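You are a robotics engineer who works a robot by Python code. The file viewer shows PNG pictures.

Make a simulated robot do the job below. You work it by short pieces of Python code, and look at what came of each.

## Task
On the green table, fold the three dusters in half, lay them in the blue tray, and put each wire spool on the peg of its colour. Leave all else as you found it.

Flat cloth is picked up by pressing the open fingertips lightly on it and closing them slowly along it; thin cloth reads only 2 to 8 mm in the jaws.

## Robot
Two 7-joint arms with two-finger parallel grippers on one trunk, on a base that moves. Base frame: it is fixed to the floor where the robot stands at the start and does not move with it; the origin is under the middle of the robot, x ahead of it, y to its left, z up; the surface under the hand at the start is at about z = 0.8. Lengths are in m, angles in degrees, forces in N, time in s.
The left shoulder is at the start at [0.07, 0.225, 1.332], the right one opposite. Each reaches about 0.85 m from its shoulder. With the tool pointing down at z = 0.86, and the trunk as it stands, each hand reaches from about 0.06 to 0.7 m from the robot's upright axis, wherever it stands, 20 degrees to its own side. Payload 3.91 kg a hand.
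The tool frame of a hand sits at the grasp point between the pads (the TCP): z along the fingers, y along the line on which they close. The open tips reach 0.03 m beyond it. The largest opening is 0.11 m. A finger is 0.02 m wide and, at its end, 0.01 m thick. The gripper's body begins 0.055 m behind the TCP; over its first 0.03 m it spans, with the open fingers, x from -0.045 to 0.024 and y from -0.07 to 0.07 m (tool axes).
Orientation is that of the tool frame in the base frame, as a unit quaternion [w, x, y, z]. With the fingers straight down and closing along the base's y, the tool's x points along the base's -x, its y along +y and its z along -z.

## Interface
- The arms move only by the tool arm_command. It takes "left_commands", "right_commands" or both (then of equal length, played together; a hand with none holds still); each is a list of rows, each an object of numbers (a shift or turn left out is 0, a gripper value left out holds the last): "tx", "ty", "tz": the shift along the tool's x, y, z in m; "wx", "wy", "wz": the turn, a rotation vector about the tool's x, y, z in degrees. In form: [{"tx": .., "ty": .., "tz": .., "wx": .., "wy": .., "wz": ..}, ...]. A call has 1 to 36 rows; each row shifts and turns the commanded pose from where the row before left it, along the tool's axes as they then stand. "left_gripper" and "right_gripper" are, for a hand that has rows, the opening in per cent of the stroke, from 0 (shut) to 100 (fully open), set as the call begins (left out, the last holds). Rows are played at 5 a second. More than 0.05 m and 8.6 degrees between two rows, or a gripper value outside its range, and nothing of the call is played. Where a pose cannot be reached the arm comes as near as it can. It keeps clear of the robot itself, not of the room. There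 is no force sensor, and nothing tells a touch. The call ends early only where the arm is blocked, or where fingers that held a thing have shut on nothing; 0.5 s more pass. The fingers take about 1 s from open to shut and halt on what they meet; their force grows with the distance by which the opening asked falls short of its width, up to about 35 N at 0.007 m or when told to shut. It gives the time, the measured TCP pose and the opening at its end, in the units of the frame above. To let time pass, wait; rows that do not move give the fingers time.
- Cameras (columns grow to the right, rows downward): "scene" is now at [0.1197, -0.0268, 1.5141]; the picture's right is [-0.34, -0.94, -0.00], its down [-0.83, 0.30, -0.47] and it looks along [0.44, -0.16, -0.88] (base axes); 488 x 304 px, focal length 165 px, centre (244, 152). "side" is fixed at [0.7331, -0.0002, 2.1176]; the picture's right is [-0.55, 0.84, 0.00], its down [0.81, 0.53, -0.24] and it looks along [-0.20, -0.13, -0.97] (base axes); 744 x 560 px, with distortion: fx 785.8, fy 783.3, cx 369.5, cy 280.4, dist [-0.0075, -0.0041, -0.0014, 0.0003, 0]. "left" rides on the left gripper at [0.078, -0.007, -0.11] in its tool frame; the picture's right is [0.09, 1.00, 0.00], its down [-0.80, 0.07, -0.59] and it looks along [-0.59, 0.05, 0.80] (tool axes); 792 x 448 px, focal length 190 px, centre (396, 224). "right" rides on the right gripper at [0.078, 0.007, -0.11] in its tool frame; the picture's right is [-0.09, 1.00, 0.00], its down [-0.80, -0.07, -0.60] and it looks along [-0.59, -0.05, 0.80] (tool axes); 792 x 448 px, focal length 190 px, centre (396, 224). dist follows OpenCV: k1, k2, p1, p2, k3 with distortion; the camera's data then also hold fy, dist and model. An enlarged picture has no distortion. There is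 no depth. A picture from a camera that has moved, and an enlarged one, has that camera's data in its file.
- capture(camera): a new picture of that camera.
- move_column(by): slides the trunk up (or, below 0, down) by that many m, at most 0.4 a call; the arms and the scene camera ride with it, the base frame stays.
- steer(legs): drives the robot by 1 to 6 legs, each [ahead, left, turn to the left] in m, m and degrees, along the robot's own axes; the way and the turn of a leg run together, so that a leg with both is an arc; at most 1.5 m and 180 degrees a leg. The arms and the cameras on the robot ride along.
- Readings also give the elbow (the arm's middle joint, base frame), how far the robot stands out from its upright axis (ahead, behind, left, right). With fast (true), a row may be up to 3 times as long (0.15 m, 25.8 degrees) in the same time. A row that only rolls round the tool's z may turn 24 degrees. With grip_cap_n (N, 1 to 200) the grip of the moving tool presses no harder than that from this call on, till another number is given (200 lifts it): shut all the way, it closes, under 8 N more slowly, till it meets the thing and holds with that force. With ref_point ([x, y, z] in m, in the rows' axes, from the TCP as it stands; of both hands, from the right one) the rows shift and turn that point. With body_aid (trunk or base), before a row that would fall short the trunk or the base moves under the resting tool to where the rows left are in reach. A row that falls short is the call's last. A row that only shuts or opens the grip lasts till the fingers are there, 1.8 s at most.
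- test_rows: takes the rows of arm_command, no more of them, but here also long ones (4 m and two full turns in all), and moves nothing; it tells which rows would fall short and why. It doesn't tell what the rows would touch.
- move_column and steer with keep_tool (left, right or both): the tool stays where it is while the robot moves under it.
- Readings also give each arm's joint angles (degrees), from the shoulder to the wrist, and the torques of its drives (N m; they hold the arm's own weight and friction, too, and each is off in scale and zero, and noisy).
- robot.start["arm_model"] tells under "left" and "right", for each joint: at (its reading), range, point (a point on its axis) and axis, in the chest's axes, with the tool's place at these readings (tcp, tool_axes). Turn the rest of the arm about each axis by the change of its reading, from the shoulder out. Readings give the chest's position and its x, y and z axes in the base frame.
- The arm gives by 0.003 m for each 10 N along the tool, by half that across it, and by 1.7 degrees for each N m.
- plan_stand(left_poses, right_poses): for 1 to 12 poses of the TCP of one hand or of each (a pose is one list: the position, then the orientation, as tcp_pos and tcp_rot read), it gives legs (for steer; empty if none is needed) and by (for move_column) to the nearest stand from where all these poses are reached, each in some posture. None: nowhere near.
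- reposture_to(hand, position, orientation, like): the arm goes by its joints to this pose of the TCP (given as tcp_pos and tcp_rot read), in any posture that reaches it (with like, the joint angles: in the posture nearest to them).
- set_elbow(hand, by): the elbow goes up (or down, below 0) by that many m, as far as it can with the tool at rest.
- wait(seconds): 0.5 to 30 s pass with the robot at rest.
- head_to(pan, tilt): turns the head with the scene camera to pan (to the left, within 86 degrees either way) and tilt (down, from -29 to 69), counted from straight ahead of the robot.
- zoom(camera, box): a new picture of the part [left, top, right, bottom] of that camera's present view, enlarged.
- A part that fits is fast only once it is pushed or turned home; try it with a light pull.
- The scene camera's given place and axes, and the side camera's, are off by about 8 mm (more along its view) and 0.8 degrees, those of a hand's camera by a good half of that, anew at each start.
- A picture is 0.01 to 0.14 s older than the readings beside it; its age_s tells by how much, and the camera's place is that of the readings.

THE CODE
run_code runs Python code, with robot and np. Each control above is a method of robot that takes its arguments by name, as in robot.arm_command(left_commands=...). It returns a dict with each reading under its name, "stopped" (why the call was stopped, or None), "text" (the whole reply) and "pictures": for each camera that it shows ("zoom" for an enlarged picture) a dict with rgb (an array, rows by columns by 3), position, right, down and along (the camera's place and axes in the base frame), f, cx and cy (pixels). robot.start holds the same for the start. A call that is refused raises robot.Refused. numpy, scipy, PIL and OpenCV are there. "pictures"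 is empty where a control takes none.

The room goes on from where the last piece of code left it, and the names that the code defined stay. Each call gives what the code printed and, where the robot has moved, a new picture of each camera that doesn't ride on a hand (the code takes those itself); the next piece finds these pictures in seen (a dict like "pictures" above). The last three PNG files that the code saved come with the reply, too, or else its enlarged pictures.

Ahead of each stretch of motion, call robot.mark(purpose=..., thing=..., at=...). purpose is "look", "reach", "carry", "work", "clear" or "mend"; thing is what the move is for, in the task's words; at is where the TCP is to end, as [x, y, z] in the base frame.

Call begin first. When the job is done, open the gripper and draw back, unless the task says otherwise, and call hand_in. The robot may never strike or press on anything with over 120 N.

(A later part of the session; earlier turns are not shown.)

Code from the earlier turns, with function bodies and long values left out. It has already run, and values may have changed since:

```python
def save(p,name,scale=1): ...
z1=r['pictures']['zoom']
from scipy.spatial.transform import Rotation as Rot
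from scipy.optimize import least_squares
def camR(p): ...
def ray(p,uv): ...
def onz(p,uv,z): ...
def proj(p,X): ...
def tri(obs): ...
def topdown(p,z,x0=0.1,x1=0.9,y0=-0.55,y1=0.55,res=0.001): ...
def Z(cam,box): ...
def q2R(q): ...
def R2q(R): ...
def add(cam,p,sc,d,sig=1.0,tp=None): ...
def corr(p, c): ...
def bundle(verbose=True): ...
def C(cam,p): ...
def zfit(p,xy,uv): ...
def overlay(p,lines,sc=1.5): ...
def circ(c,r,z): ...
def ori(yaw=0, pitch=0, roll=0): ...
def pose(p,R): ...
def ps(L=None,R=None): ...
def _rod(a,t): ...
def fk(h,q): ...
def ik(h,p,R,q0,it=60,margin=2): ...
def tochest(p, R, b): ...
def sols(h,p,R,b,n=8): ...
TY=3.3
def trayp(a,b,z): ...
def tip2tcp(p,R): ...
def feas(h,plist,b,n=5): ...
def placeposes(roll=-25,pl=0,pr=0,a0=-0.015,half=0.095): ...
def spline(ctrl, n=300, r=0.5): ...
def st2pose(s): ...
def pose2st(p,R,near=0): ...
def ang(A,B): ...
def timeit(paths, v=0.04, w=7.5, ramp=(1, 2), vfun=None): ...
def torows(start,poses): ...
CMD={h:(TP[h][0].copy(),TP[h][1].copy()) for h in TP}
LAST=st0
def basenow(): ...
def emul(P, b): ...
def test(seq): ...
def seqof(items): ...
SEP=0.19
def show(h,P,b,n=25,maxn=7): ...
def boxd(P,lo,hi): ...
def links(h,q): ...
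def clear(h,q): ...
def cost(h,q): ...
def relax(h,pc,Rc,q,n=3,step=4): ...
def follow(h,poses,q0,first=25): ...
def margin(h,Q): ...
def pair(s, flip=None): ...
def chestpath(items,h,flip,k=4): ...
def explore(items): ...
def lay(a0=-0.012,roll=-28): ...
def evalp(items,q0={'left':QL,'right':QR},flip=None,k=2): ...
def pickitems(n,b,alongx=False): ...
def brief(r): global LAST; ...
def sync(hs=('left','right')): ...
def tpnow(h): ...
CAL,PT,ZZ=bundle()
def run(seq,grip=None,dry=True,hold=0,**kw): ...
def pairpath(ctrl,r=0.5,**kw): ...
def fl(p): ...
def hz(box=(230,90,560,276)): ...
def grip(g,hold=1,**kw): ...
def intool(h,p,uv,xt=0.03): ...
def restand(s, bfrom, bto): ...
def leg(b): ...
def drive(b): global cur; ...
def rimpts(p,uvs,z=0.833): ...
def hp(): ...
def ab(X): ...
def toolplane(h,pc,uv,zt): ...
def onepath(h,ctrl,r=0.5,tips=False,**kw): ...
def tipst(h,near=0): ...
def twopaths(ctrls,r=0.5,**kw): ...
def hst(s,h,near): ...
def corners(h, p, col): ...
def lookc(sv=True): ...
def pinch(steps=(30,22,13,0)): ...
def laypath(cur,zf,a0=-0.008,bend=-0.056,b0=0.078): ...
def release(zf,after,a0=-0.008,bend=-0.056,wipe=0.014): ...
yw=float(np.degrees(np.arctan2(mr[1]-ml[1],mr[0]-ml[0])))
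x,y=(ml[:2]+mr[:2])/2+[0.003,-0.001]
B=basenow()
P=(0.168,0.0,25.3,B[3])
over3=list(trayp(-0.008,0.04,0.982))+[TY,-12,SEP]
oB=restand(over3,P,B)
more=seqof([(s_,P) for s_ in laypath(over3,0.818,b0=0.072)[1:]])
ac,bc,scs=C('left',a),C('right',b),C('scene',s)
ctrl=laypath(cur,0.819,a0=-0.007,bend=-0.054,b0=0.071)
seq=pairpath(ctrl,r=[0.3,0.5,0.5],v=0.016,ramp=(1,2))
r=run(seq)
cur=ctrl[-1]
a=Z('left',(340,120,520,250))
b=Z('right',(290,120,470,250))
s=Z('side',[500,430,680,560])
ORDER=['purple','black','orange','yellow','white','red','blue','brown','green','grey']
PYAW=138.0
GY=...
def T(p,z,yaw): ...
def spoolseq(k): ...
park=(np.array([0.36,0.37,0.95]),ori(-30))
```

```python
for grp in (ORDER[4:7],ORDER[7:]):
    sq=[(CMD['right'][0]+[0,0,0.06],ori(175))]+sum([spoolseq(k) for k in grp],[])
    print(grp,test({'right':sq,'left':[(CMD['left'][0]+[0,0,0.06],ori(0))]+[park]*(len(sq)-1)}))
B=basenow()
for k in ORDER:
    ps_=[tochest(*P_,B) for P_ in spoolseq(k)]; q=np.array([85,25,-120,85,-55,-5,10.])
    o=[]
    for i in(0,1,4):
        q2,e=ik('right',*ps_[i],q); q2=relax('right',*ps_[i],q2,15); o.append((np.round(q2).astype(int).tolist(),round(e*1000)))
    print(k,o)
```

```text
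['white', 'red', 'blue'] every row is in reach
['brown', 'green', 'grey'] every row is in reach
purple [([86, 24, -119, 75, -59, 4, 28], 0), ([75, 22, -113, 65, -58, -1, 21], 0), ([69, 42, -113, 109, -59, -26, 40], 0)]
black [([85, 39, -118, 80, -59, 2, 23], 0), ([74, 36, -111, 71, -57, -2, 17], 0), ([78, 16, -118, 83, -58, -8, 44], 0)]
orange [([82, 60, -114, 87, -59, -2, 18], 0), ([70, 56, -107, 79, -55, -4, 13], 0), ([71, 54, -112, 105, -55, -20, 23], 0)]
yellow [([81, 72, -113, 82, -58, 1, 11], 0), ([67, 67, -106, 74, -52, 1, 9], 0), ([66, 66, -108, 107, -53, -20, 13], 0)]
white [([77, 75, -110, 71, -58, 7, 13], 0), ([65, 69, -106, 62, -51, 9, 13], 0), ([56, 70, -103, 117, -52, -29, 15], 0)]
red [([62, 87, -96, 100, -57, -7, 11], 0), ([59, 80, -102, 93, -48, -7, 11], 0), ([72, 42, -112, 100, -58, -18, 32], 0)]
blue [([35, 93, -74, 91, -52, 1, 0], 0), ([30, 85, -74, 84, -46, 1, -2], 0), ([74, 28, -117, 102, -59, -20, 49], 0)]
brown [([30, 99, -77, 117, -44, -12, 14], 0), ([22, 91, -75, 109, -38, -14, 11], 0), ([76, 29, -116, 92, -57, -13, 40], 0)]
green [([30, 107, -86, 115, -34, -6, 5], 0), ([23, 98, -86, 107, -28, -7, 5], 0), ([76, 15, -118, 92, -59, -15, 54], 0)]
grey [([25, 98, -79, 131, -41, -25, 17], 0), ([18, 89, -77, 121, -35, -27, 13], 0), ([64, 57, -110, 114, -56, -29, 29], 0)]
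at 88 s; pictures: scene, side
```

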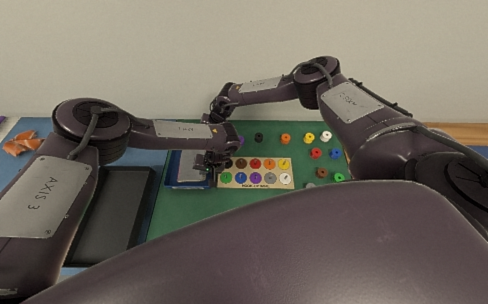

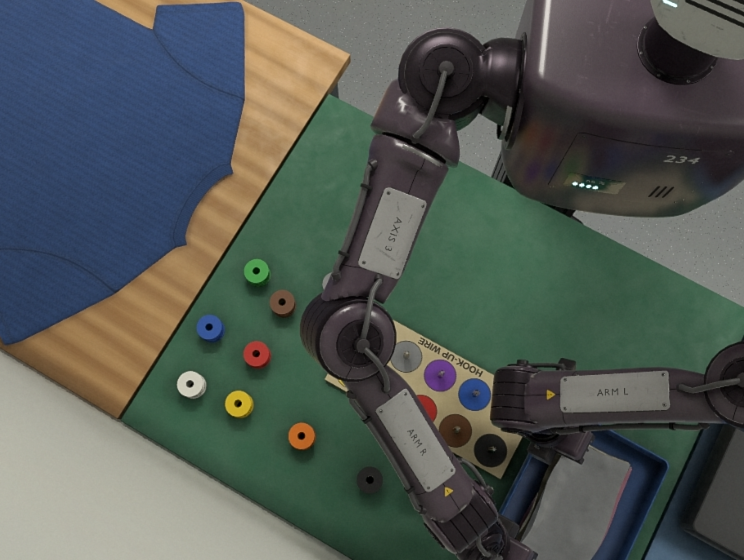

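```python
zf=0.819; a0=-0.007; bend=-0.054
s1=list(trayp(a0,bend-0.001,zf+0.0155))+[TY,-27,SEP]; s2_=list(trayp(a0,bend-0.015,zf+0.034))+[TY,-25,SEP]; s3=list(trayp(a0,bend-0.02,0.90))+[TY,-12,SEP]
sp=PT['s_purple']
ctr={'left':[hst(s1,'left',0),hst(s2_,'left',0),hst(s3,'left',0),np.array([0.37,0.36,0.92,-25,0,0])],
     'right':[hst(s1,'right',180),hst(s2_,'right',180),hst(s3,'right',180),np.array([sp[0],sp[1],0.868,GY['purple'],0,0])]}
seq=twopaths(ctr,ramp=(2,2),vfun=lambda h,p,s:0.009 if p[2]<zf+0.066 else 0.035); p1=pair(s1)
for h in seq: seq[h]=[p1[h]]*3+seq[h]
print([np.round(p+0.03*R[:,2],3).tolist() for p,R in seq['right']])
robot.mark(purpose='clear',thing='grey duster',at=fl(seq['right'][-1][0]))
r=run(seq,grip=20); cur=None
save(Z('scene',[140,105,260,200]),'s.png',2); save(Z('side',[500,430,680,560]),'s2.png')
b=robot.capture(camera='right')['pictures']['right']; save(b,'r.png',1.5)
```

```text
[[0.715, 0.24, 0.834], [0.715, 0.24, 0.834], [0.715, 0.24, 0.834], [0.715, 0.238, 0.837], [0.715, 0.235, 0.841], [0.716, 0.23, 0.848], [0.716, 0.227, 0.856], [0.716, 0.223, 0.88], [0.715, 0.207, 0.89], [0.714, 0.186, 0.89], [0.713, 0.165, 0.887], [0.712, 0.145, 0.882], [0.711, 0.124, 0.878], [0.71, 0.103, 0.873], [0.709, 0.089, 0.87], [0.709, 0.082, 0.868]]
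rows 16
t 92.2 stopped None base [0.1714, 0.0015, 25.1] chest z 1.3312
  left [0.3697 0.359  0.9499] [-24.8  -0.   -0.2] w 0.0221 err mm [-0.3 -1.  -0.1] 0.3 q [  97   60 -124  126  -64  -14  102] tq [11.2, -0.96, 8.57, -0.19, -0.16, 0.11, 0.19]
  right [0.7089 0.082  0.8987] [139.9  -0.   -0.1] w 0.0221 err mm [ 0.2 -0.1  0.7] 0.2 q [  83   27 -112   76  -64    0   26] tq [18.02, 0.19, 8.04, 0.06, 0.13, 0.19, 0.0]
at 92 s; pictures: scene, side, s.png, s2.png, r.png
```

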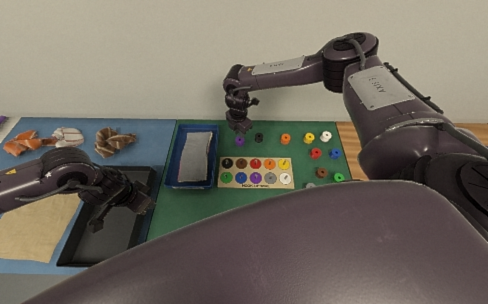

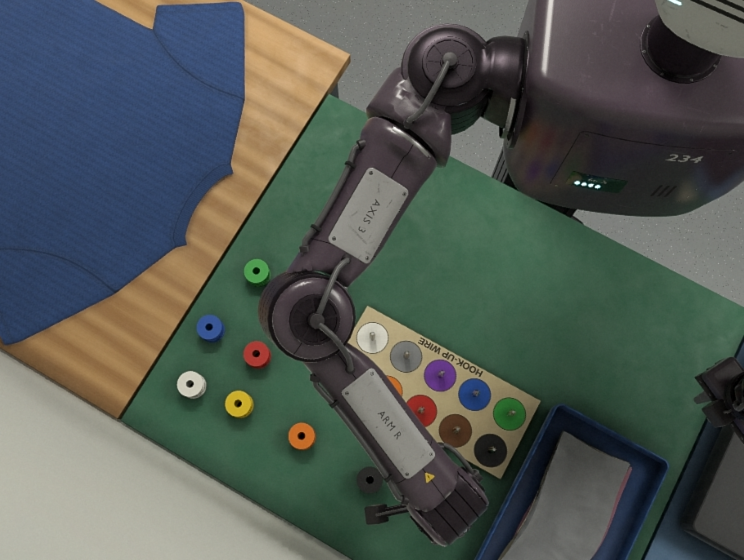

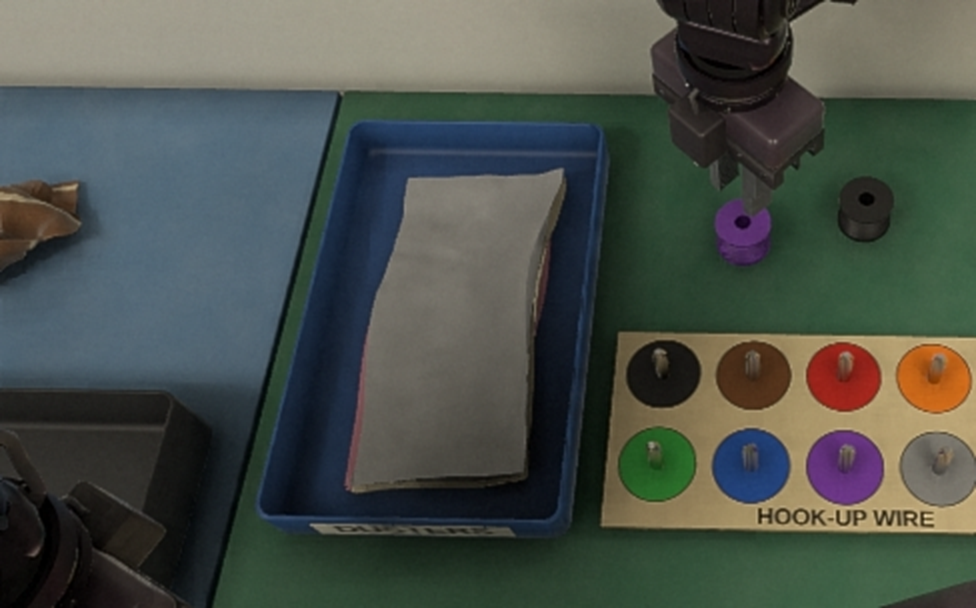

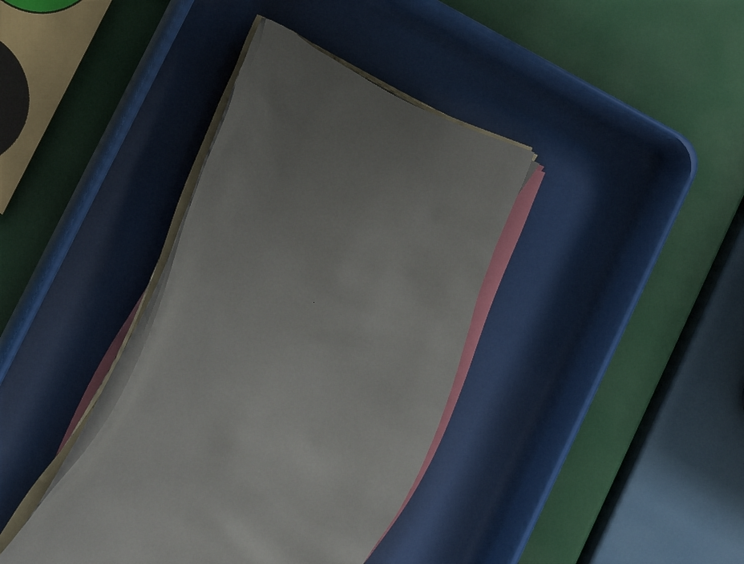

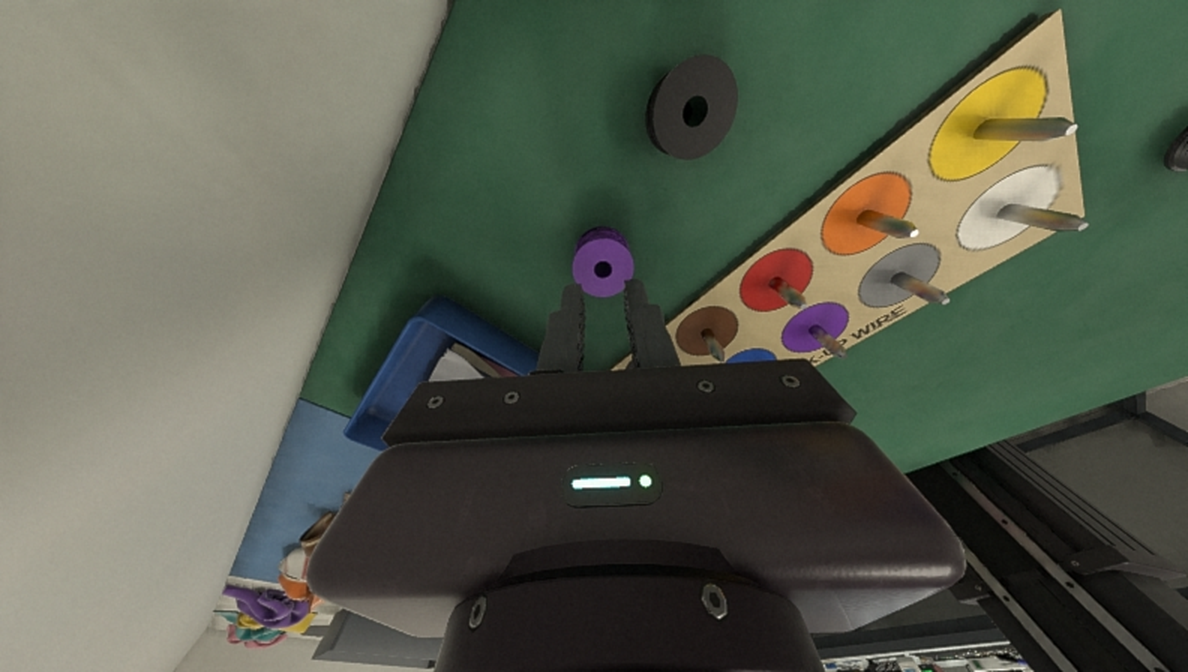

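```python
from scipy.ndimage import map_coordinates, gaussian_filter
def fitcircle(pc,c,z,r,search=0.003,ridge=False,n=90):
    im=gaussian_filter(pc['rgb'].astype(float),(0.8,0.8,0)); c=np.array(c[:2],float); rr_=r
    for it,sr in enumerate((search,0.0015,0.001)):
        A=np.linspace(0,2*np.pi,n,endpoint=False); rs_=np.arange(rr_-sr,rr_+sr,0.0001)
        X=np.stack([c[0]+np.outer(np.cos(A),rs_),c[1]+np.outer(np.sin(A),rs_),np.full((n,len(rs_)),z)],-1)
        uv=proj(pc,X.reshape(-1,3))-0.5; ok=((uv[:,0]>1)&(uv[:,0]<im.shape[1]-2)&(uv[:,1]>1)&(uv[:,1]<im.shape[0]-2)).reshape(n,-1).all(1)
        V=np.stack([map_coordinates(im[...,k],[uv[:,1],uv[:,0]],order=1) for k in range(3)],-1).reshape(n,-1,3)
        g_=np.linalg.norm(np.gradient(V,axis=1),axis=2); j=g_.argmax(1); ok&=(j>0)&(j<len(rs_)-1)
        if ok.sum()<15: return None
        Pt=X[np.arange(n),j,:2][ok]
        s=least_squares(lambda x_:np.r_[(np.linalg.norm(Pt-x_[:2],axis=1)-x_[2])/0.00015,(x_[2]-r)/0.0002],np.r_[c,rr_],loss='cauchy',x_scale=0.001)
        c,rr_=s.x[:2],s.x[2]
    inl=(np.abs(np.linalg.norm(Pt-c,axis=1)-rr_)<0.0004).sum()/n
    return c,rr_,inl
def zoomat(cam,X,half=0.04):
    full=C(cam,robot.capture(camera=cam)['pictures'][cam]); uv=proj(full,circ(X,half,X[2])); lo=uv.min(0); hi=uv.max(0); H,W=full['rgb'].shape[:2]
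    c=(lo+hi)/2; w=max(hi[0]-lo[0],(hi[1]-lo[1])*W/H,W/6); h=w*H/W
    if not(0<c[0]<W and 0<c[1]<H) or w>W: return None
    c=np.clip(c,[w/2,h/2],[W-w/2,H-h/2]); return C(cam,Z(cam,[int(c[0]-w/2),int(c[1]-h/2),int(c[0]+w/2),int(c[1]+h/2)]))
def spoolat(X,z,show=None,cam='right'):
    pc=zoomat(cam,np.array([X[0],X[1],z]),0.028); o=fitcircle(pc,X,z,0.021,0.004); i=fitcircle(pc,X if o is None else o[0],z,0.006,0.003)
    if show: save(overlay(pc,[circ(f[0],f[1],z) for f in(o,i) if f is not None],1),show)
    return o,i
o,i=spoolat(PT['s_purple'],ZZ['s'],'a.png'); print('purple',(o[0]-PT['s_purple'][:2])*1000,o[1:],(i[0]-PT['s_purple'][:2])*1000,i[1:])
o,i=spoolat(PT['s_black'],ZZ['s']); print('black',(o[0]-PT['s_black'][:2])*1000,o[1:],(i[0]-PT['s_black'][:2])*1000,i[1:])
# discs as the side camera saw them at the start
DISC={}
for k in ORDER:
    f=fitcircle(C('side',z1),PT['p_'+k],ZZ['b'],0.027); DISC[k]=f[0]; print(k,((f[0]-PT['p_'+k][:2])*1000).round(1),round(f[1],4),round(f[2],2))
for k in('red','purple','orange','grey','yellow'):
    pc=zoomat('right',np.r_[DISC[k],ZZ['b']],0.04); f=fitcircle(pc,DISC[k],ZZ['b'],0.027); print('hand',k,((f[0]-DISC[k])*1000).round(1),round(f[1],4),round(f[2],2))
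    if k=='red': save(overlay(pc,[circ(f[0],f[1],ZZ['b']),[PT['p_red']],[PT['p_purple']],circ(f[0],0.0045,ZZ['b'])],1),'b.png')
```

```text
purple [-0.5389 -0.2186] (np.float64(0.02102212232369649), np.float64(0.9111111111111111)) [-0.537  -0.2122] (np.float64(0.006389221904565119), np.float64(1.0))
black [-0.4854 -0.1818] (np.float64(0.021014504101304954), np.float64(0.9777777777777777)) [-0.5311 -0.2399] (np.float64(0.006391363497547025), np.float64(1.0))
purple [0.4 0.3] 0.0271 1.0
black [-0.4  0.2] 0.027 1.0
orange [0.9 0.3] 0.0272 0.99
yellow [0.7 0.4] 0.0272 0.9
white [ 0.5 -0. ] 0.0261 0.99
red [0.4 0.2] 0.0271 0.98
blue [0.3 0.4] 0.0271 1.0
brown [0.1 0.1] 0.0271 1.0
green [ 0.1 -0. ] 0.0271 0.99
grey [0.2 0.2] 0.0272 1.0
hand red [-0.3 -0.5] 0.027 0.94
hand purple [-0.2 -0.5] 0.027 0.97
hand orange [-0.3 -0.5] 0.027 0.91
hand grey [-0.2 -0.4] 0.027 0.93
hand yellow [-0.6 -0. ] 0.0267 0.51
at 92 s; pictures: a.png, b.png
```

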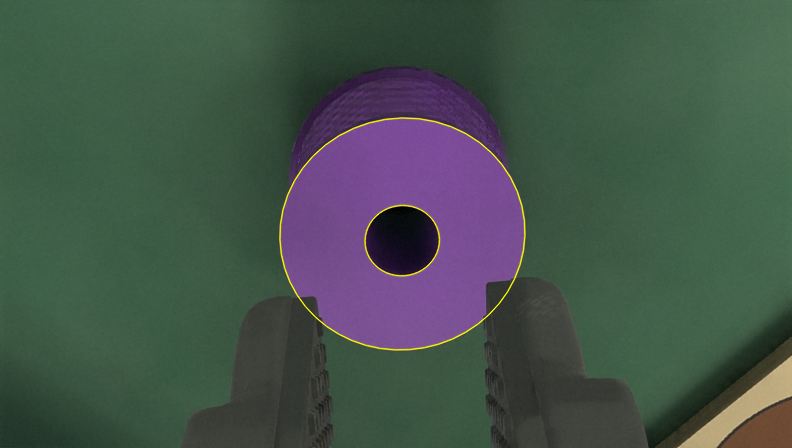

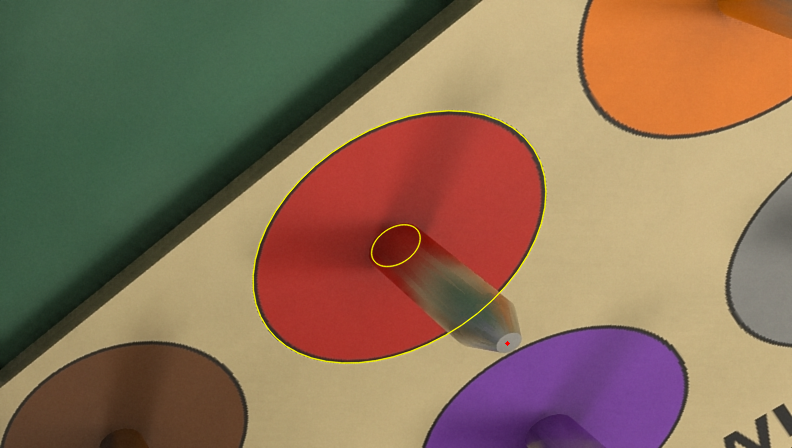

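```python
OFF=np.array([-0.0003,-0.0004]); GZ=0.835; SEAT=0.8415; OPEN=56
def rstate(): return pose2st(*CMD['right'],130)
def brief1(r):
    global LAST
    LAST=r; p=np.array(r['right_tcp_pos']); R=q2R(r['right_tcp_rot'])
    print('  t',r['t'],r['stopped'],p,pose2st(p,R,130)[3:].round(1),'w',r['right_gripper_width'],'err',((p-CMD['right'][0])*1000).round(1),'q',np.round(r['right_joint angles']).astype(int))
def runr(poses,grip=None,**kw):
    rows=torows(CMD['right'],poses); tx=robot.test_rows(right_commands=rows)['text']
    if 'every row is in reach' not in tx: raise RuntimeError('not run: '+tx)
    if grip is not None: kw['right_gripper']=float(grip)
    r=robot.arm_command(right_commands=rows,**kw); CMD['right']=poses[-1]; brief1(r)
    if r['stopped']: raise RuntimeError(r['text'])
    return r
def grasp(k,show=None):
    r=runr([CMD['right']],grip=0,grip_cap_n=14)
    assert 0.036<r['right_gripper_width']<0.045
    p,R=tpnow('right'); o,i=spoolat(p,ZZ['s'],show); d=R.T@(np.r_[i[0],p[2]]-p)
    print('  in hand (tool x,y mm)',(d[:2]*1000).round(1),'fit',round(i[1],4),round(i[2],2)); assert i[2]>0.7 and np.abs(d).max()<0.005
    return d
sync(); k='purple'; sp=PT['s_'+k][:2]+[-0.0005,-0.0002]
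seq=onepath('right',[rstate(),[sp[0],sp[1],GZ,GY[k],0,0]],ramp=(1,1),vfun=lambda h,p,s:0.006 if p[2]>0.872 else 0.012)
seq['left']=[CMD['left']]*len(seq['right'])
robot.mark(purpose='reach',thing='purple wire spool',at=fl(seq['right'][-1][0]))
run(seq,grip={'left':100,'right':OPEN})
d=grasp(k,'a.png')
```

```text
rows 9
t 94.4 stopped None base [0.1714, 0.0016, 25.1] chest z 1.3312
  left [0.37   0.3593 0.9505] [-25.2   0.    0.1] w 0.1094 err mm [0.3 0.3 0.6] 0.5 q [  97   60 -124  126  -64  -14  101] tq [10.57, -0.51, 8.54, -0.03, -0.21, 0.08, 0.13]
  right [0.7082 0.0824 0.8345] [140.4   0.    0.4] w 0.0619 err mm [ 0.   0.5 -0.5] 0.5 q [  76   23 -114   67  -58   -2   22] tq [17.2, -0.06, 7.05, 0.03, 0.13, 0.09, 0.05]
  t 96.1 None [0.7086 0.0824 0.8349] [140.4   0.2   0.3] w 0.0401 err [ 0.4  0.5 -0.1] q [  76   23 -114   67  -58   -1   21]
  in hand (tool x,y mm) [-0.4 -0.1] fit 0.0064 1.0
at 96 s; pictures: scene, side, a.png
```

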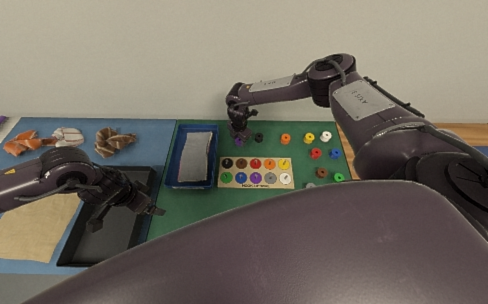

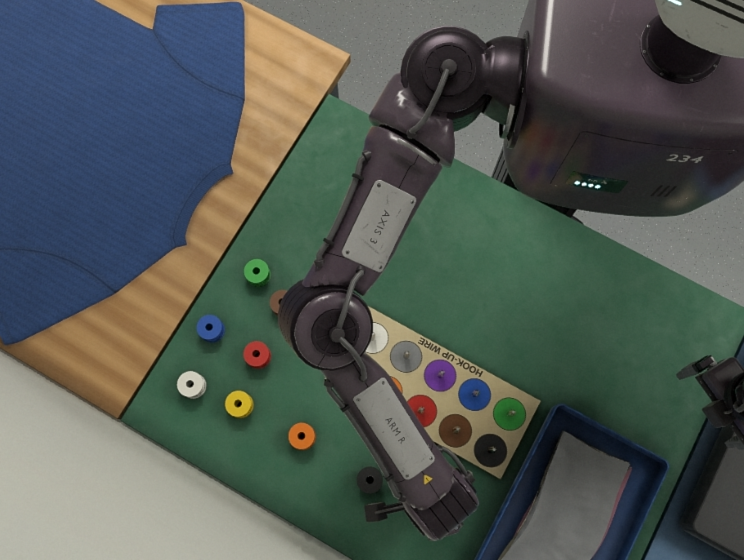

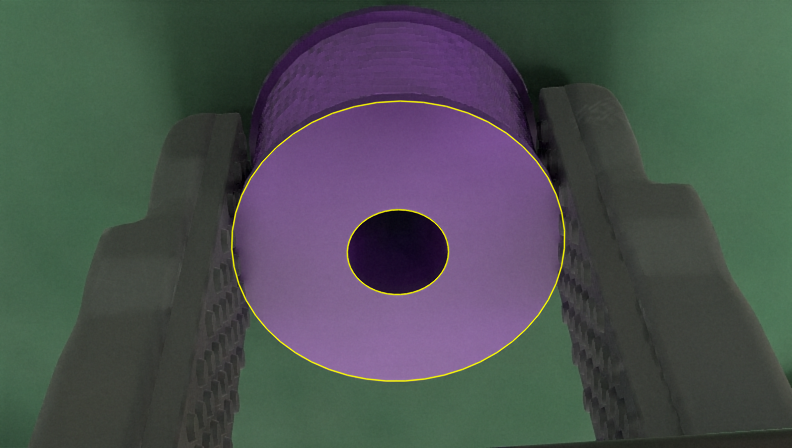

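```python
def arch(A,B_,H,z0,z1,rh=0.05):
    # from state A straight up to z0, over at height H, straight down from z1 to state B_
    A=np.array(A,float); B_=np.array(B_,float); D=np.linalg.norm(B_[:2]-A[:2]); f=min(0.5,rh/D); pts=[]
    def at(t,z): s=A+(B_-A)*t; s[2]=z; return s
    def bez(a,b,c): return [(1-t)**2*a+2*t*(1-t)*b+t*t*c for t in np.linspace(0,1,30,endpoint=False)]
    pts+=list(np.linspace(A,at(0,z0),30,endpoint=False))+bez(at(0,z0),at(0,H),at(f,H))+list(np.linspace(at(f,H),at(1-f,H),60,endpoint=False))+bez(at(1-f,H),at(1,H),at(1,z1))+list(np.linspace(at(1,z1),B_,30))
    return np.array(pts)
def archrows(A,B_,H,z0,z1,vup=0.02,vdn=0.012,vnear=0.014,v=0.045,ramp=(1,1)):
    V=arch(A,B_,H,z0,z1); A=np.array(A); B_=np.array(B_)
    def vf(h,p,s):
        da=np.linalg.norm(p[:2]-A[:2]); db=np.linalg.norm(p[:2]-B_[:2])
        if db<1e-5: return vdn
        return min(v,vup+0.6*da,vnear+0.5*db)
    return timeit({'right':[st2pose(s) for s in V]},ramp=ramp,vfun=vf)['right']
def pegxy(k,d): return (DISC[k]+PT['p_'+k][:2])/2+OFF-(ori(PYAW)@d)[:2]
def boardcheck(ks):
    out=[]
    for k2 in ks:
        pc=zoomat('right',np.r_[DISC[k2],ZZ['b']],0.036)
        if pc is None: continue
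        f=fitcircle(pc,DISC[k2],ZZ['b'],0.027)
        if f is not None and f[2]>0.45 and abs(f[1]-0.027)<0.0004: out.append(f[0]-DISC[k2]); print('   disc',k2,((f[0]-DISC[k2])*1000).round(1),round(f[2],2))
    return out
xy=pegxy(k,d); hov=[xy[0],xy[1],0.886,PYAW,0,0]
robot.mark(purpose='carry',thing='purple wire spool',at=fl([xy[0],xy[1],SEAT]))
poses=archrows(rstate(),hov,0.905,0.868,0.8865); print(len(poses)); r=runr(poses)
p,R=tpnow('right'); o,i=spoolat(p,p[2]-GZ+ZZ['s']); print('spool',i[0],'peg',PT['p_'+k][:2],DISC[k],i[1:])
boardcheck(['red','orange','grey','brown','blue','yellow'])
save(Z('right',(280,90,520,260)),'a.png'); save(Z('scene',[215,135,300,195]),'s.png',2)
```

```text
10
  t 98.5 None [ 0.53   -0.0062  0.8851] [138.1   0.1   0.3] w 0.0401 err [ 0.2 -0.8 -0.9] q [  78   44 -116  117  -62  -23   47]
spool [ 0.5296 -0.006 ] peg [ 0.5296 -0.0048] [ 0.53   -0.0045] (np.float64(0.006412912781901171), np.float64(1.0))
   disc red [-0.6 -0.2] 1.0
   disc orange [-0.7 -0.3] 0.98
   disc grey [-0.8 -0.3] 1.0
   disc brown [-0.5 -0.1] 0.97
   disc blue [-0.7 -0.1] 0.64
at 99 s; pictures: scene, side, a.png, s.png
```

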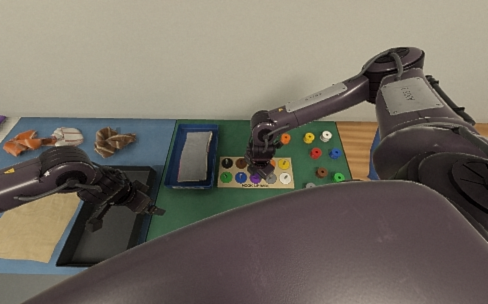

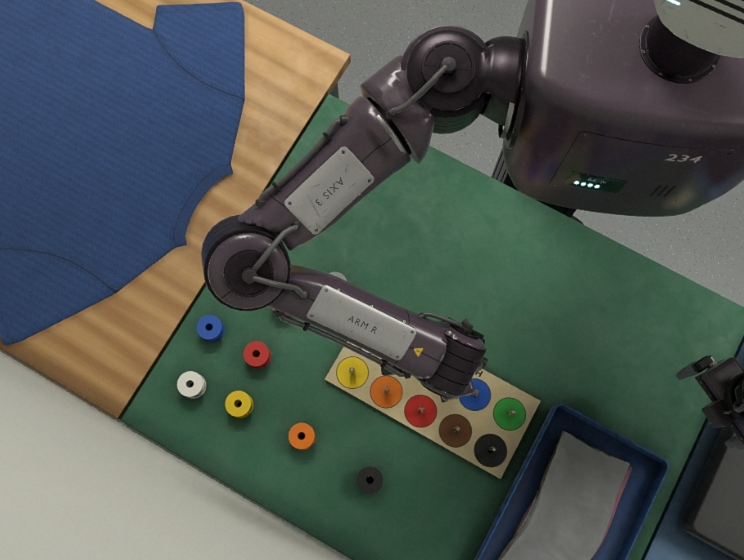

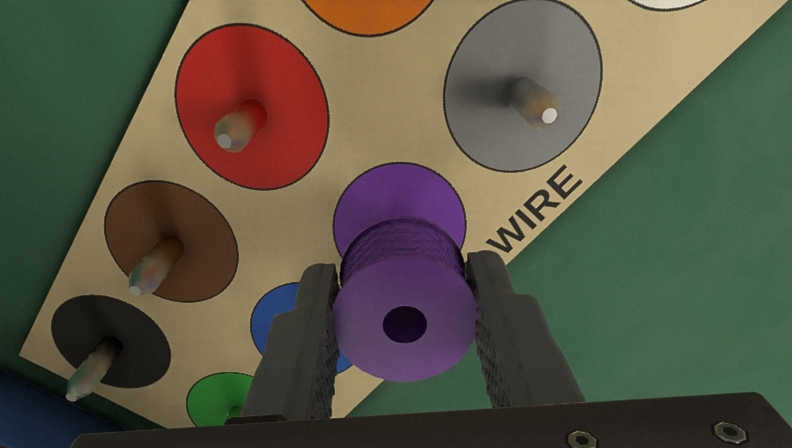

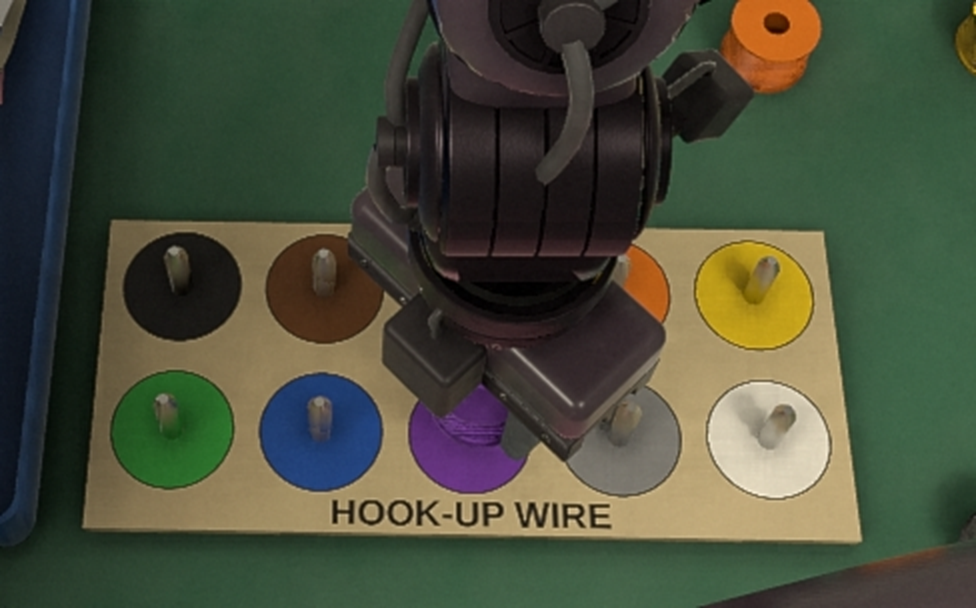

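```python
OFF=np.array([-0.0005,-0.0001]); xy=pegxy(k,d)+[0,0.0003]
r=runr(onepath('right',[rstate(),[xy[0],xy[1],0.878,PYAW,0,0],[xy[0],xy[1],SEAT,PYAW,0,0]],v=0.011,ramp=(1,2))['right'])
print(r['right_joint torques'])
p,R=tpnow('right'); o,i=spoolat(p,0.8337,'a.png'); print(o,i)
```

```text
t 100.0 None [ 0.5302 -0.0052  0.8428] [138.1   0.1   0.2] w 0.0401 err [ 0.6 -0.4  1.3] q [  73   42 -117  110  -57  -25   42]
[9.29, 0.47, 5.59, 2.17, 0.17, 0.25, 0.06]
(array([ 0.529 , -0.0041]), np.float64(0.02137256627977244), np.float64(0.8444444444444444)) (array([ 0.529 , -0.0041]), np.float64(0.006527087547966496), np.float64(0.8888888888888888))
at 100 s; pictures: scene, side, a.png
```

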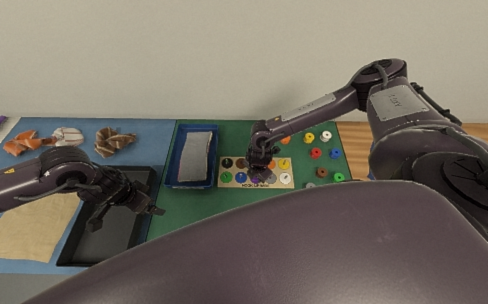

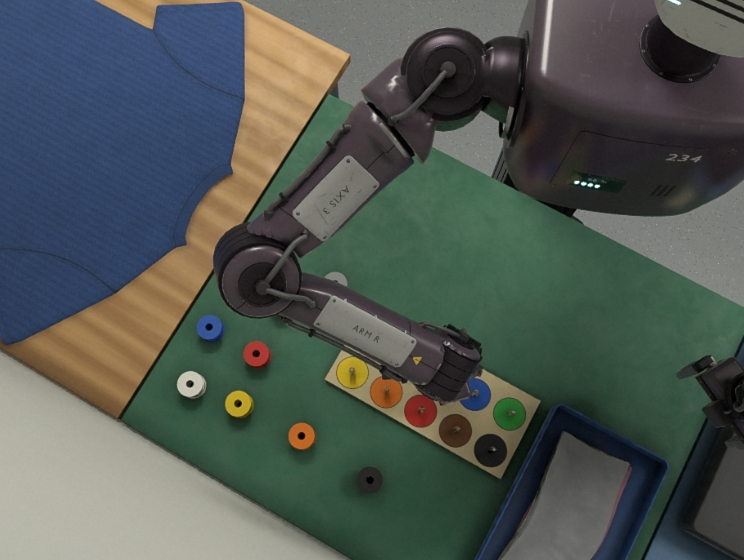

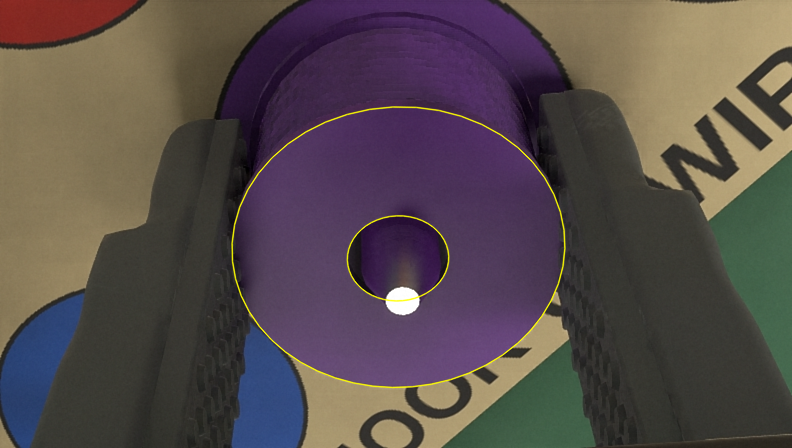

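```python
SEAT=0.8425
def fetch(k,show=None):
    sp=PT['s_'+k][:2]+[-0.0005,-0.0002]; tg=[sp[0],sp[1],GZ,GY[k],0,0]
    poses=[CMD['right']]+archrows(rstate(),tg,0.905,0.88,0.868,vup=0.022,vdn=0.016,vnear=0.018)
    robot.mark(purpose='reach',thing=k+' wire spool',at=fl(tg[:3])); print(k,'fetch',len(poses)); runr(poses,grip=OPEN)
    return grasp(k,show)
def place(k,d,show=None):
    xy=pegxy(k,d); tg=[xy[0],xy[1],SEAT,PYAW,0,0]
    poses=archrows(rstate(),tg,0.912,0.868,0.894,vup=0.02,vdn=0.012,vnear=0.012,ramp=(1,1))
    robot.mark(purpose='carry',thing=k+' wire spool',at=fl(tg[:3])); print(k,'place',len(poses)); r=runr(poses)
    p,R=tpnow('right'); assert p[2]<SEAT+0.003
    o,i=spoolat(p,0.835,show); print('  spool-peg mm',((o[0]-DISC[k])*1000).round(1),'r',round(o[1],4),round(o[2],2))
    assert np.abs(o[0]-DISC[k]).max()<0.004 and abs(o[1]-0.021)<0.001
d=fetch('black','a.png'); place('black',d,'b.png')
```

```text
black fetch 13
  t 103.5 None [ 0.7373 -0.0106  0.8338] [135.5  -0.    0.3] w 0.0611 err [ 1.  -0.  -1.2] q [  76   36 -115   72  -55   -2   18]
  t 105.2 None [ 0.737  -0.011   0.8345] [135.    0.    0.4] w 0.0407 err [ 0.7 -0.4 -0.5] q [  76   36 -114   73  -55   -2   18]
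  in hand (tool x,y mm) [-1.3  0.2] fit 0.0064 1.0
black place 15
  t 109.0 None [0.591  0.128  0.8424] [138.3  -0.    0.3] w 0.0407 err [ 0.5 -0.4 -0.1] q [  74   18 -112   83  -61  -12   42]
  spool-peg mm [ 0.2 -0.5] r 0.0215 0.79
at 109 s; pictures: scene, side, a.png, b.png
```

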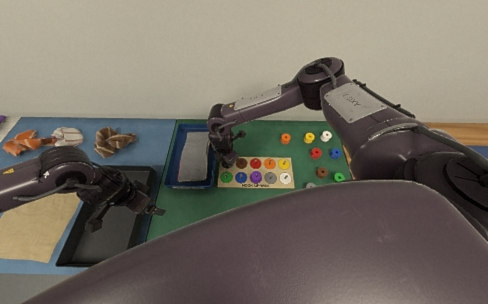

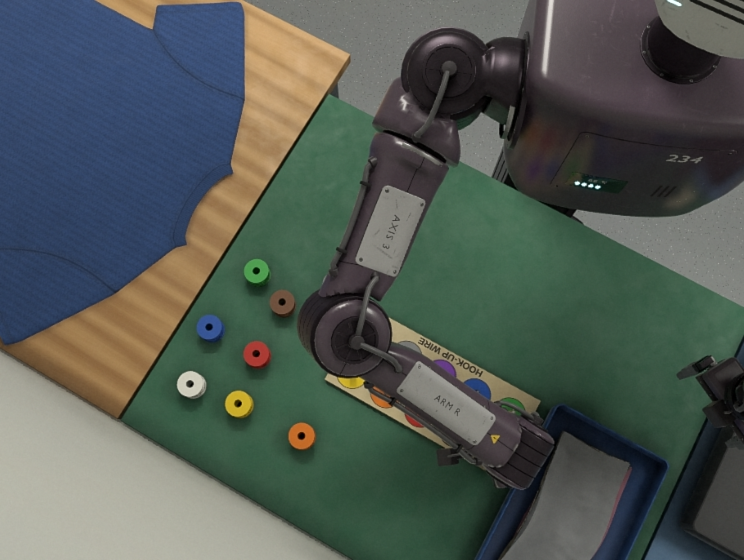

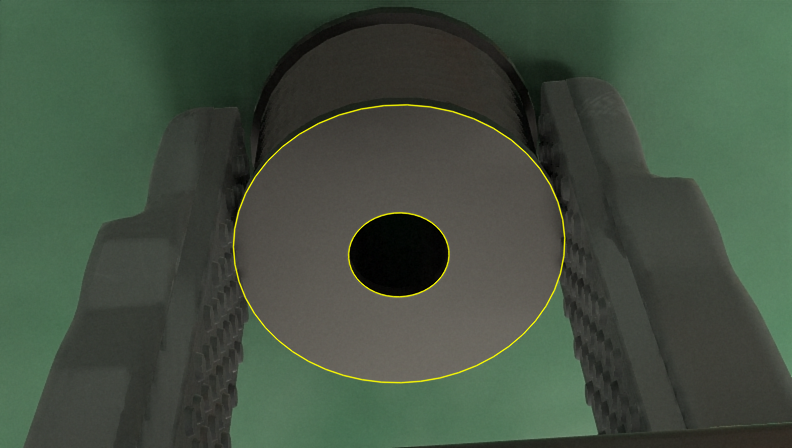

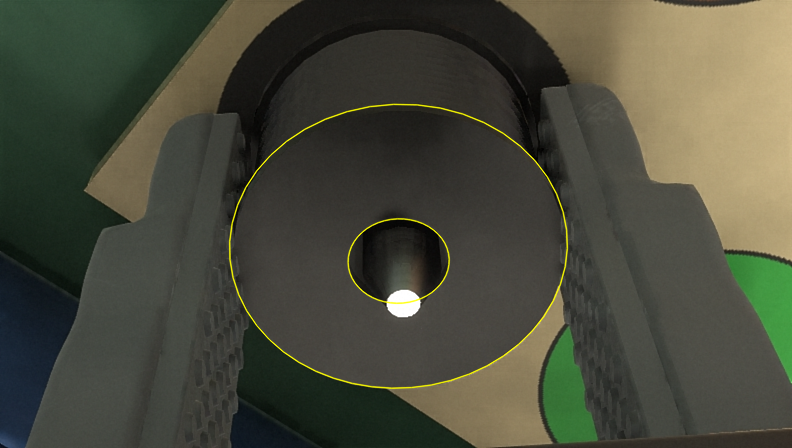

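```python
for k,nm in(('orange','a.png'),('yellow','b.png'),('white','c.png')):
    d=fetch(k); place(k,d,nm)
```

```text
orange fetch 16
  t 113.8 None [ 0.7398 -0.1408  0.8332] [125.3   0.4   0.2] w 0.0617 err [ 1.5  0.1 -1.8] q [  76   55 -116   80  -51   -2   16]
  t 115.3 None [ 0.74   -0.1414  0.8336] [125.3   0.3   0.4] w 0.0414 err [ 1.7 -0.5 -1.4] q [  76   55 -116   80  -51   -2   16]
  in hand (tool x,y mm) [-1.5  0. ] fit 0.0064 1.0
orange place 14
  t 118.4 None [ 0.6032 -0.0665  0.8415] [138.2   0.2   0.3] w 0.0416 err [ 1.1 -0.1 -1. ] q [  76   54 -118  106  -52  -18   25]
  spool-peg mm [-0.3 -0.2] r 0.0211 0.96
yellow fetch 14
  t 121.9 None [ 0.7539 -0.2574  0.832 ] [115.1   0.4   0.3] w 0.0615 err [ 2.2 -0.4 -3. ] q [  76   66 -118   76  -48    4   12]
  t 123.5 None [ 0.7537 -0.2574  0.832 ] [115.1   0.4   0.2] w 0.0416 err [ 2.  -0.4 -3. ] q [  75   66 -118   76  -48    4   12]
  in hand (tool x,y mm) [-1.5  0.1] fit 0.0064 1.0
yellow place 15
  t 126.9 None [ 0.6073 -0.1316  0.8406] [138.2   0.    0.4] w 0.0414 err [ 1.  -0.3 -1.9] q [  76   65 -121  108  -49  -18   15]
  spool-peg mm [-0.4 -0. ] r 0.0212 0.94
white fetch 15
  t 130.8 None [ 0.771  -0.3421  0.8315] [100.4   0.2   0.1] w 0.0613 err [ 2.   0.1 -3.5] q [  74   68 -120   64  -46   12   17]
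  t 132.6 None [ 0.7713 -0.3427  0.8316] [100.4   0.4   0.1] w 0.0409 err [ 2.3 -0.5 -3.4] q [  74   68 -120   64  -46   13   17]
  in hand (tool x,y mm) [-1.3  0.2] fit 0.0064 1.0
white place 18
  t 136.6 None [ 0.5393 -0.1356  0.8407] [138.2   0.1   0.2] w 0.0409 err [ 0.9 -0.5 -1.8] q [  72   68 -122  118  -47  -27   18]
  spool-peg mm [-0.6  0.1] r 0.0213 0.82
at 137 s; pictures: scene, side, a.png, b.png, c.png
```

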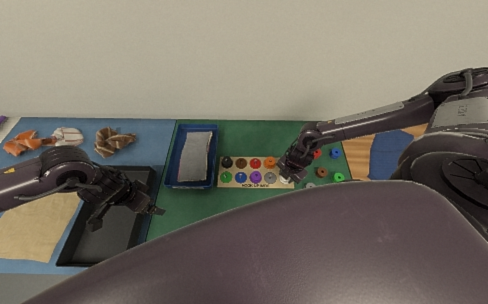

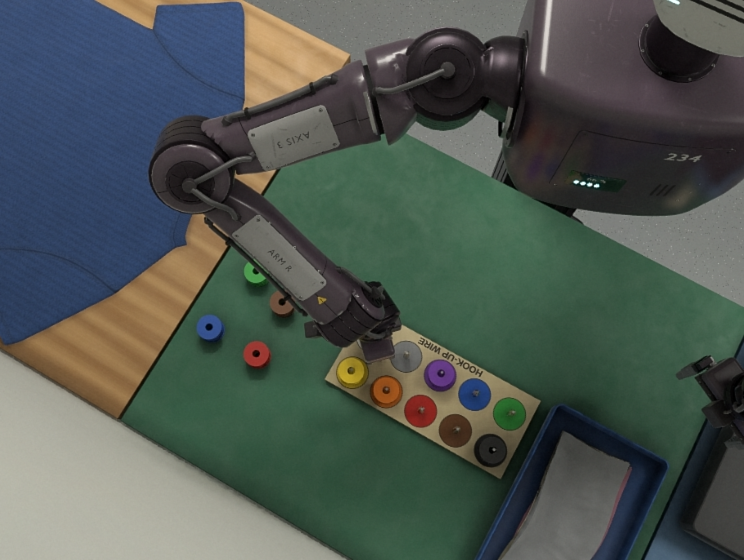

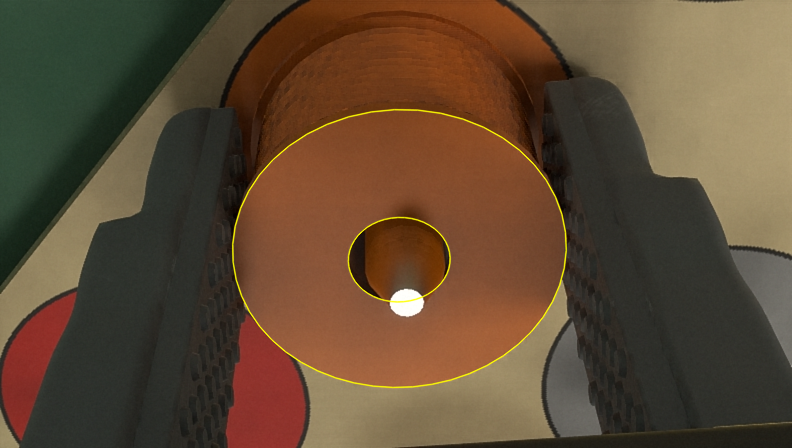

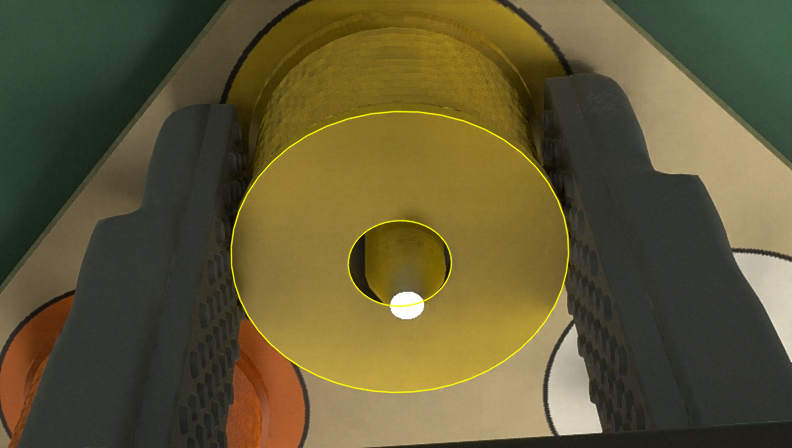

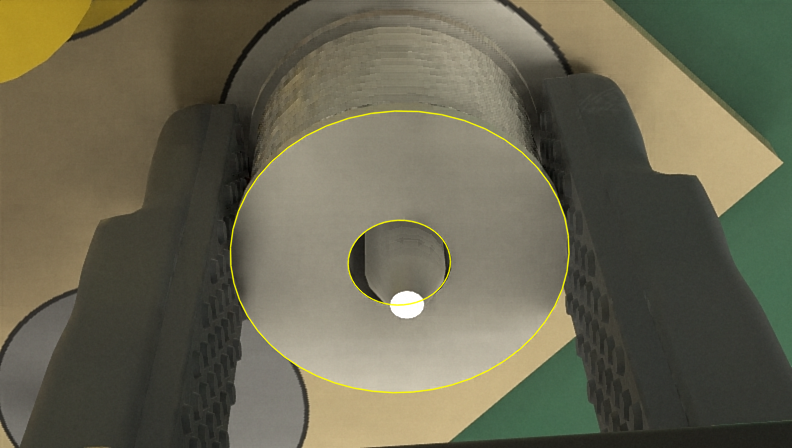

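```python
D=[((0.708,0.082,0.835),(0.2,0.5,-0.3)),((0.53,-0.005,0.886),(0.2,-0.8,-0.9)),((0.736,-0.011,0.835),(0.9,-0.2,-0.9)),((0.59,0.128,0.842),(0.5,-0.4,-0.1)),((0.738,-0.141,0.835),(1.6,-0.2,-1.6)),((0.602,-0.066,0.842),(1.1,-0.1,-1.0)),((0.752,-0.257,0.835),(2.1,-0.4,-3.0)),((0.606,-0.131,0.842),(1.0,-0.3,-1.9)),((0.769,-0.342,0.835),(2.1,-0.2,-3.45)),((0.538,-0.135,0.842),(0.9,-0.5,-1.8))]
p0=CMD['right'][0]
f_=least_squares(lambda x_:np.ravel([x_[:3]+np.cross(x_[3:],np.array(p)-p0)-np.array(e)/1000 for p,e in D])*1000,np.zeros(6))
print(f_.x[:3]*1000,np.degrees(f_.x[3:]),np.abs(f_.fun).max())
print('measured tilt',np.degrees(Rot.from_matrix(tpnow('right')[1]@CMD['right'][1].T).as_rotvec()))
CMD['right']=(p0+f_.x[:3],Rot.from_rotvec(f_.x[3:]).as_matrix()@CMD['right'][1])
SEAT=0.843
for grp in(['red','blue','brown'],['green','grey']):
    print(grp,test({'right':[(CMD['right'][0]+[0,0,0.05],CMD['right'][1])]+sum([spoolseq(k) for k in grp],[])}))
```

```text
[ 1.2174 -0.6514 -1.8706] [ 0.4235 -0.0127  0.1907] 0.5748801775038943
measured tilt [ 0.214  -0.0821  0.1636]
['red', 'blue', 'brown'] every row is in reach
['green', 'grey'] every row is in reach
at 137 s; pictures: scene, side
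```

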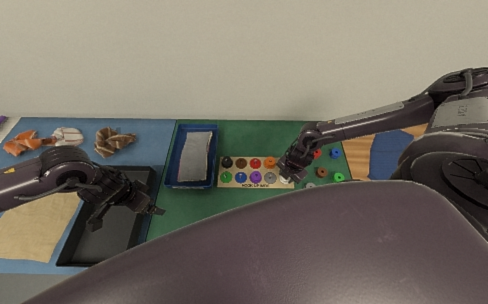

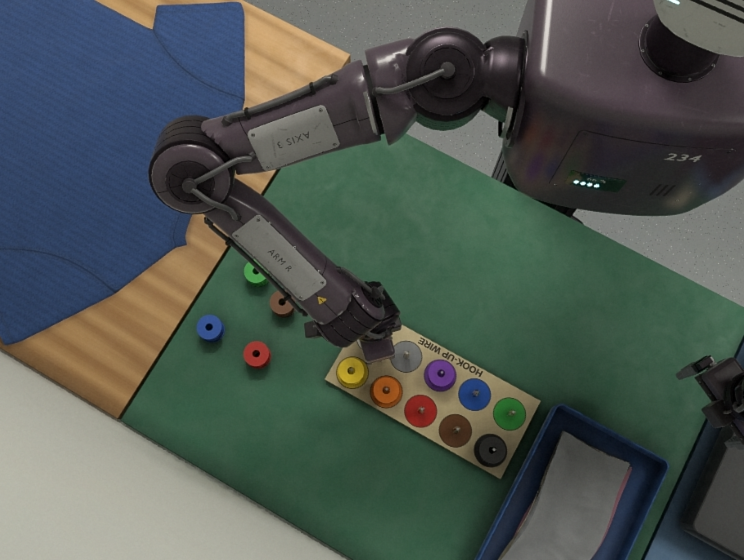

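```python
for k,nm in(('red','a.png'),('blue','b.png')):
    d=fetch(k); place(k,d,nm)
```

```text
red fetch 13
  t 140.0 None [ 0.6683 -0.2807  0.8347] [115.   -0.    0.2] w 0.0619 err [ 0.3 -0.9 -0.3] q [  76   80 -122   94  -45   -6   13]
  t 141.9 None [ 0.6686 -0.2801  0.8348] [114.9  -0.3   0. ] w 0.0409 err [ 0.6 -0.3 -0.2] q [  76   80 -122   94  -45   -6   13]
  in hand (tool x,y mm) [-0.7  0. ] fit 0.0064 1.0
red place 17
  t 145.7 None [ 0.5976 -0.0005  0.8428] [138.1  -0.3  -0. ] w 0.0409 err [-0.1  0.5 -0.2] q [  73   42 -113  101  -58  -19   33]
  spool-peg mm [-1.1  0.5] r 0.0211 0.94
blue fetch 17
  t 150.0 None [ 0.6744 -0.3723  0.835 ] [114.9  -0.1  -0.2] w 0.0619 err [ 0.2 -0.6  0. ] q [  68   86 -115   85  -43    2    1]
  t 151.8 None [ 0.675  -0.3725  0.8356] [114.7  -0.1  -0.1] w 0.0409 err [ 0.8 -0.8  0.6] q [  68   86 -114   85  -43    2    1]
  in hand (tool x,y mm) [-0.9  0.1] fit 0.0064 1.0
blue place 21
  t 156.8 None [0.5263 0.0599 0.8434] [137.9  -0.1  -0.1] w 0.0407 err [0.3 0.3 0.4] q [  67   31 -107  102  -65  -25   46]
  spool-peg mm [-0.5  0.3] r 0.0211 0.88
at 157 s; pictures: scene, side, a.png, b.png
```

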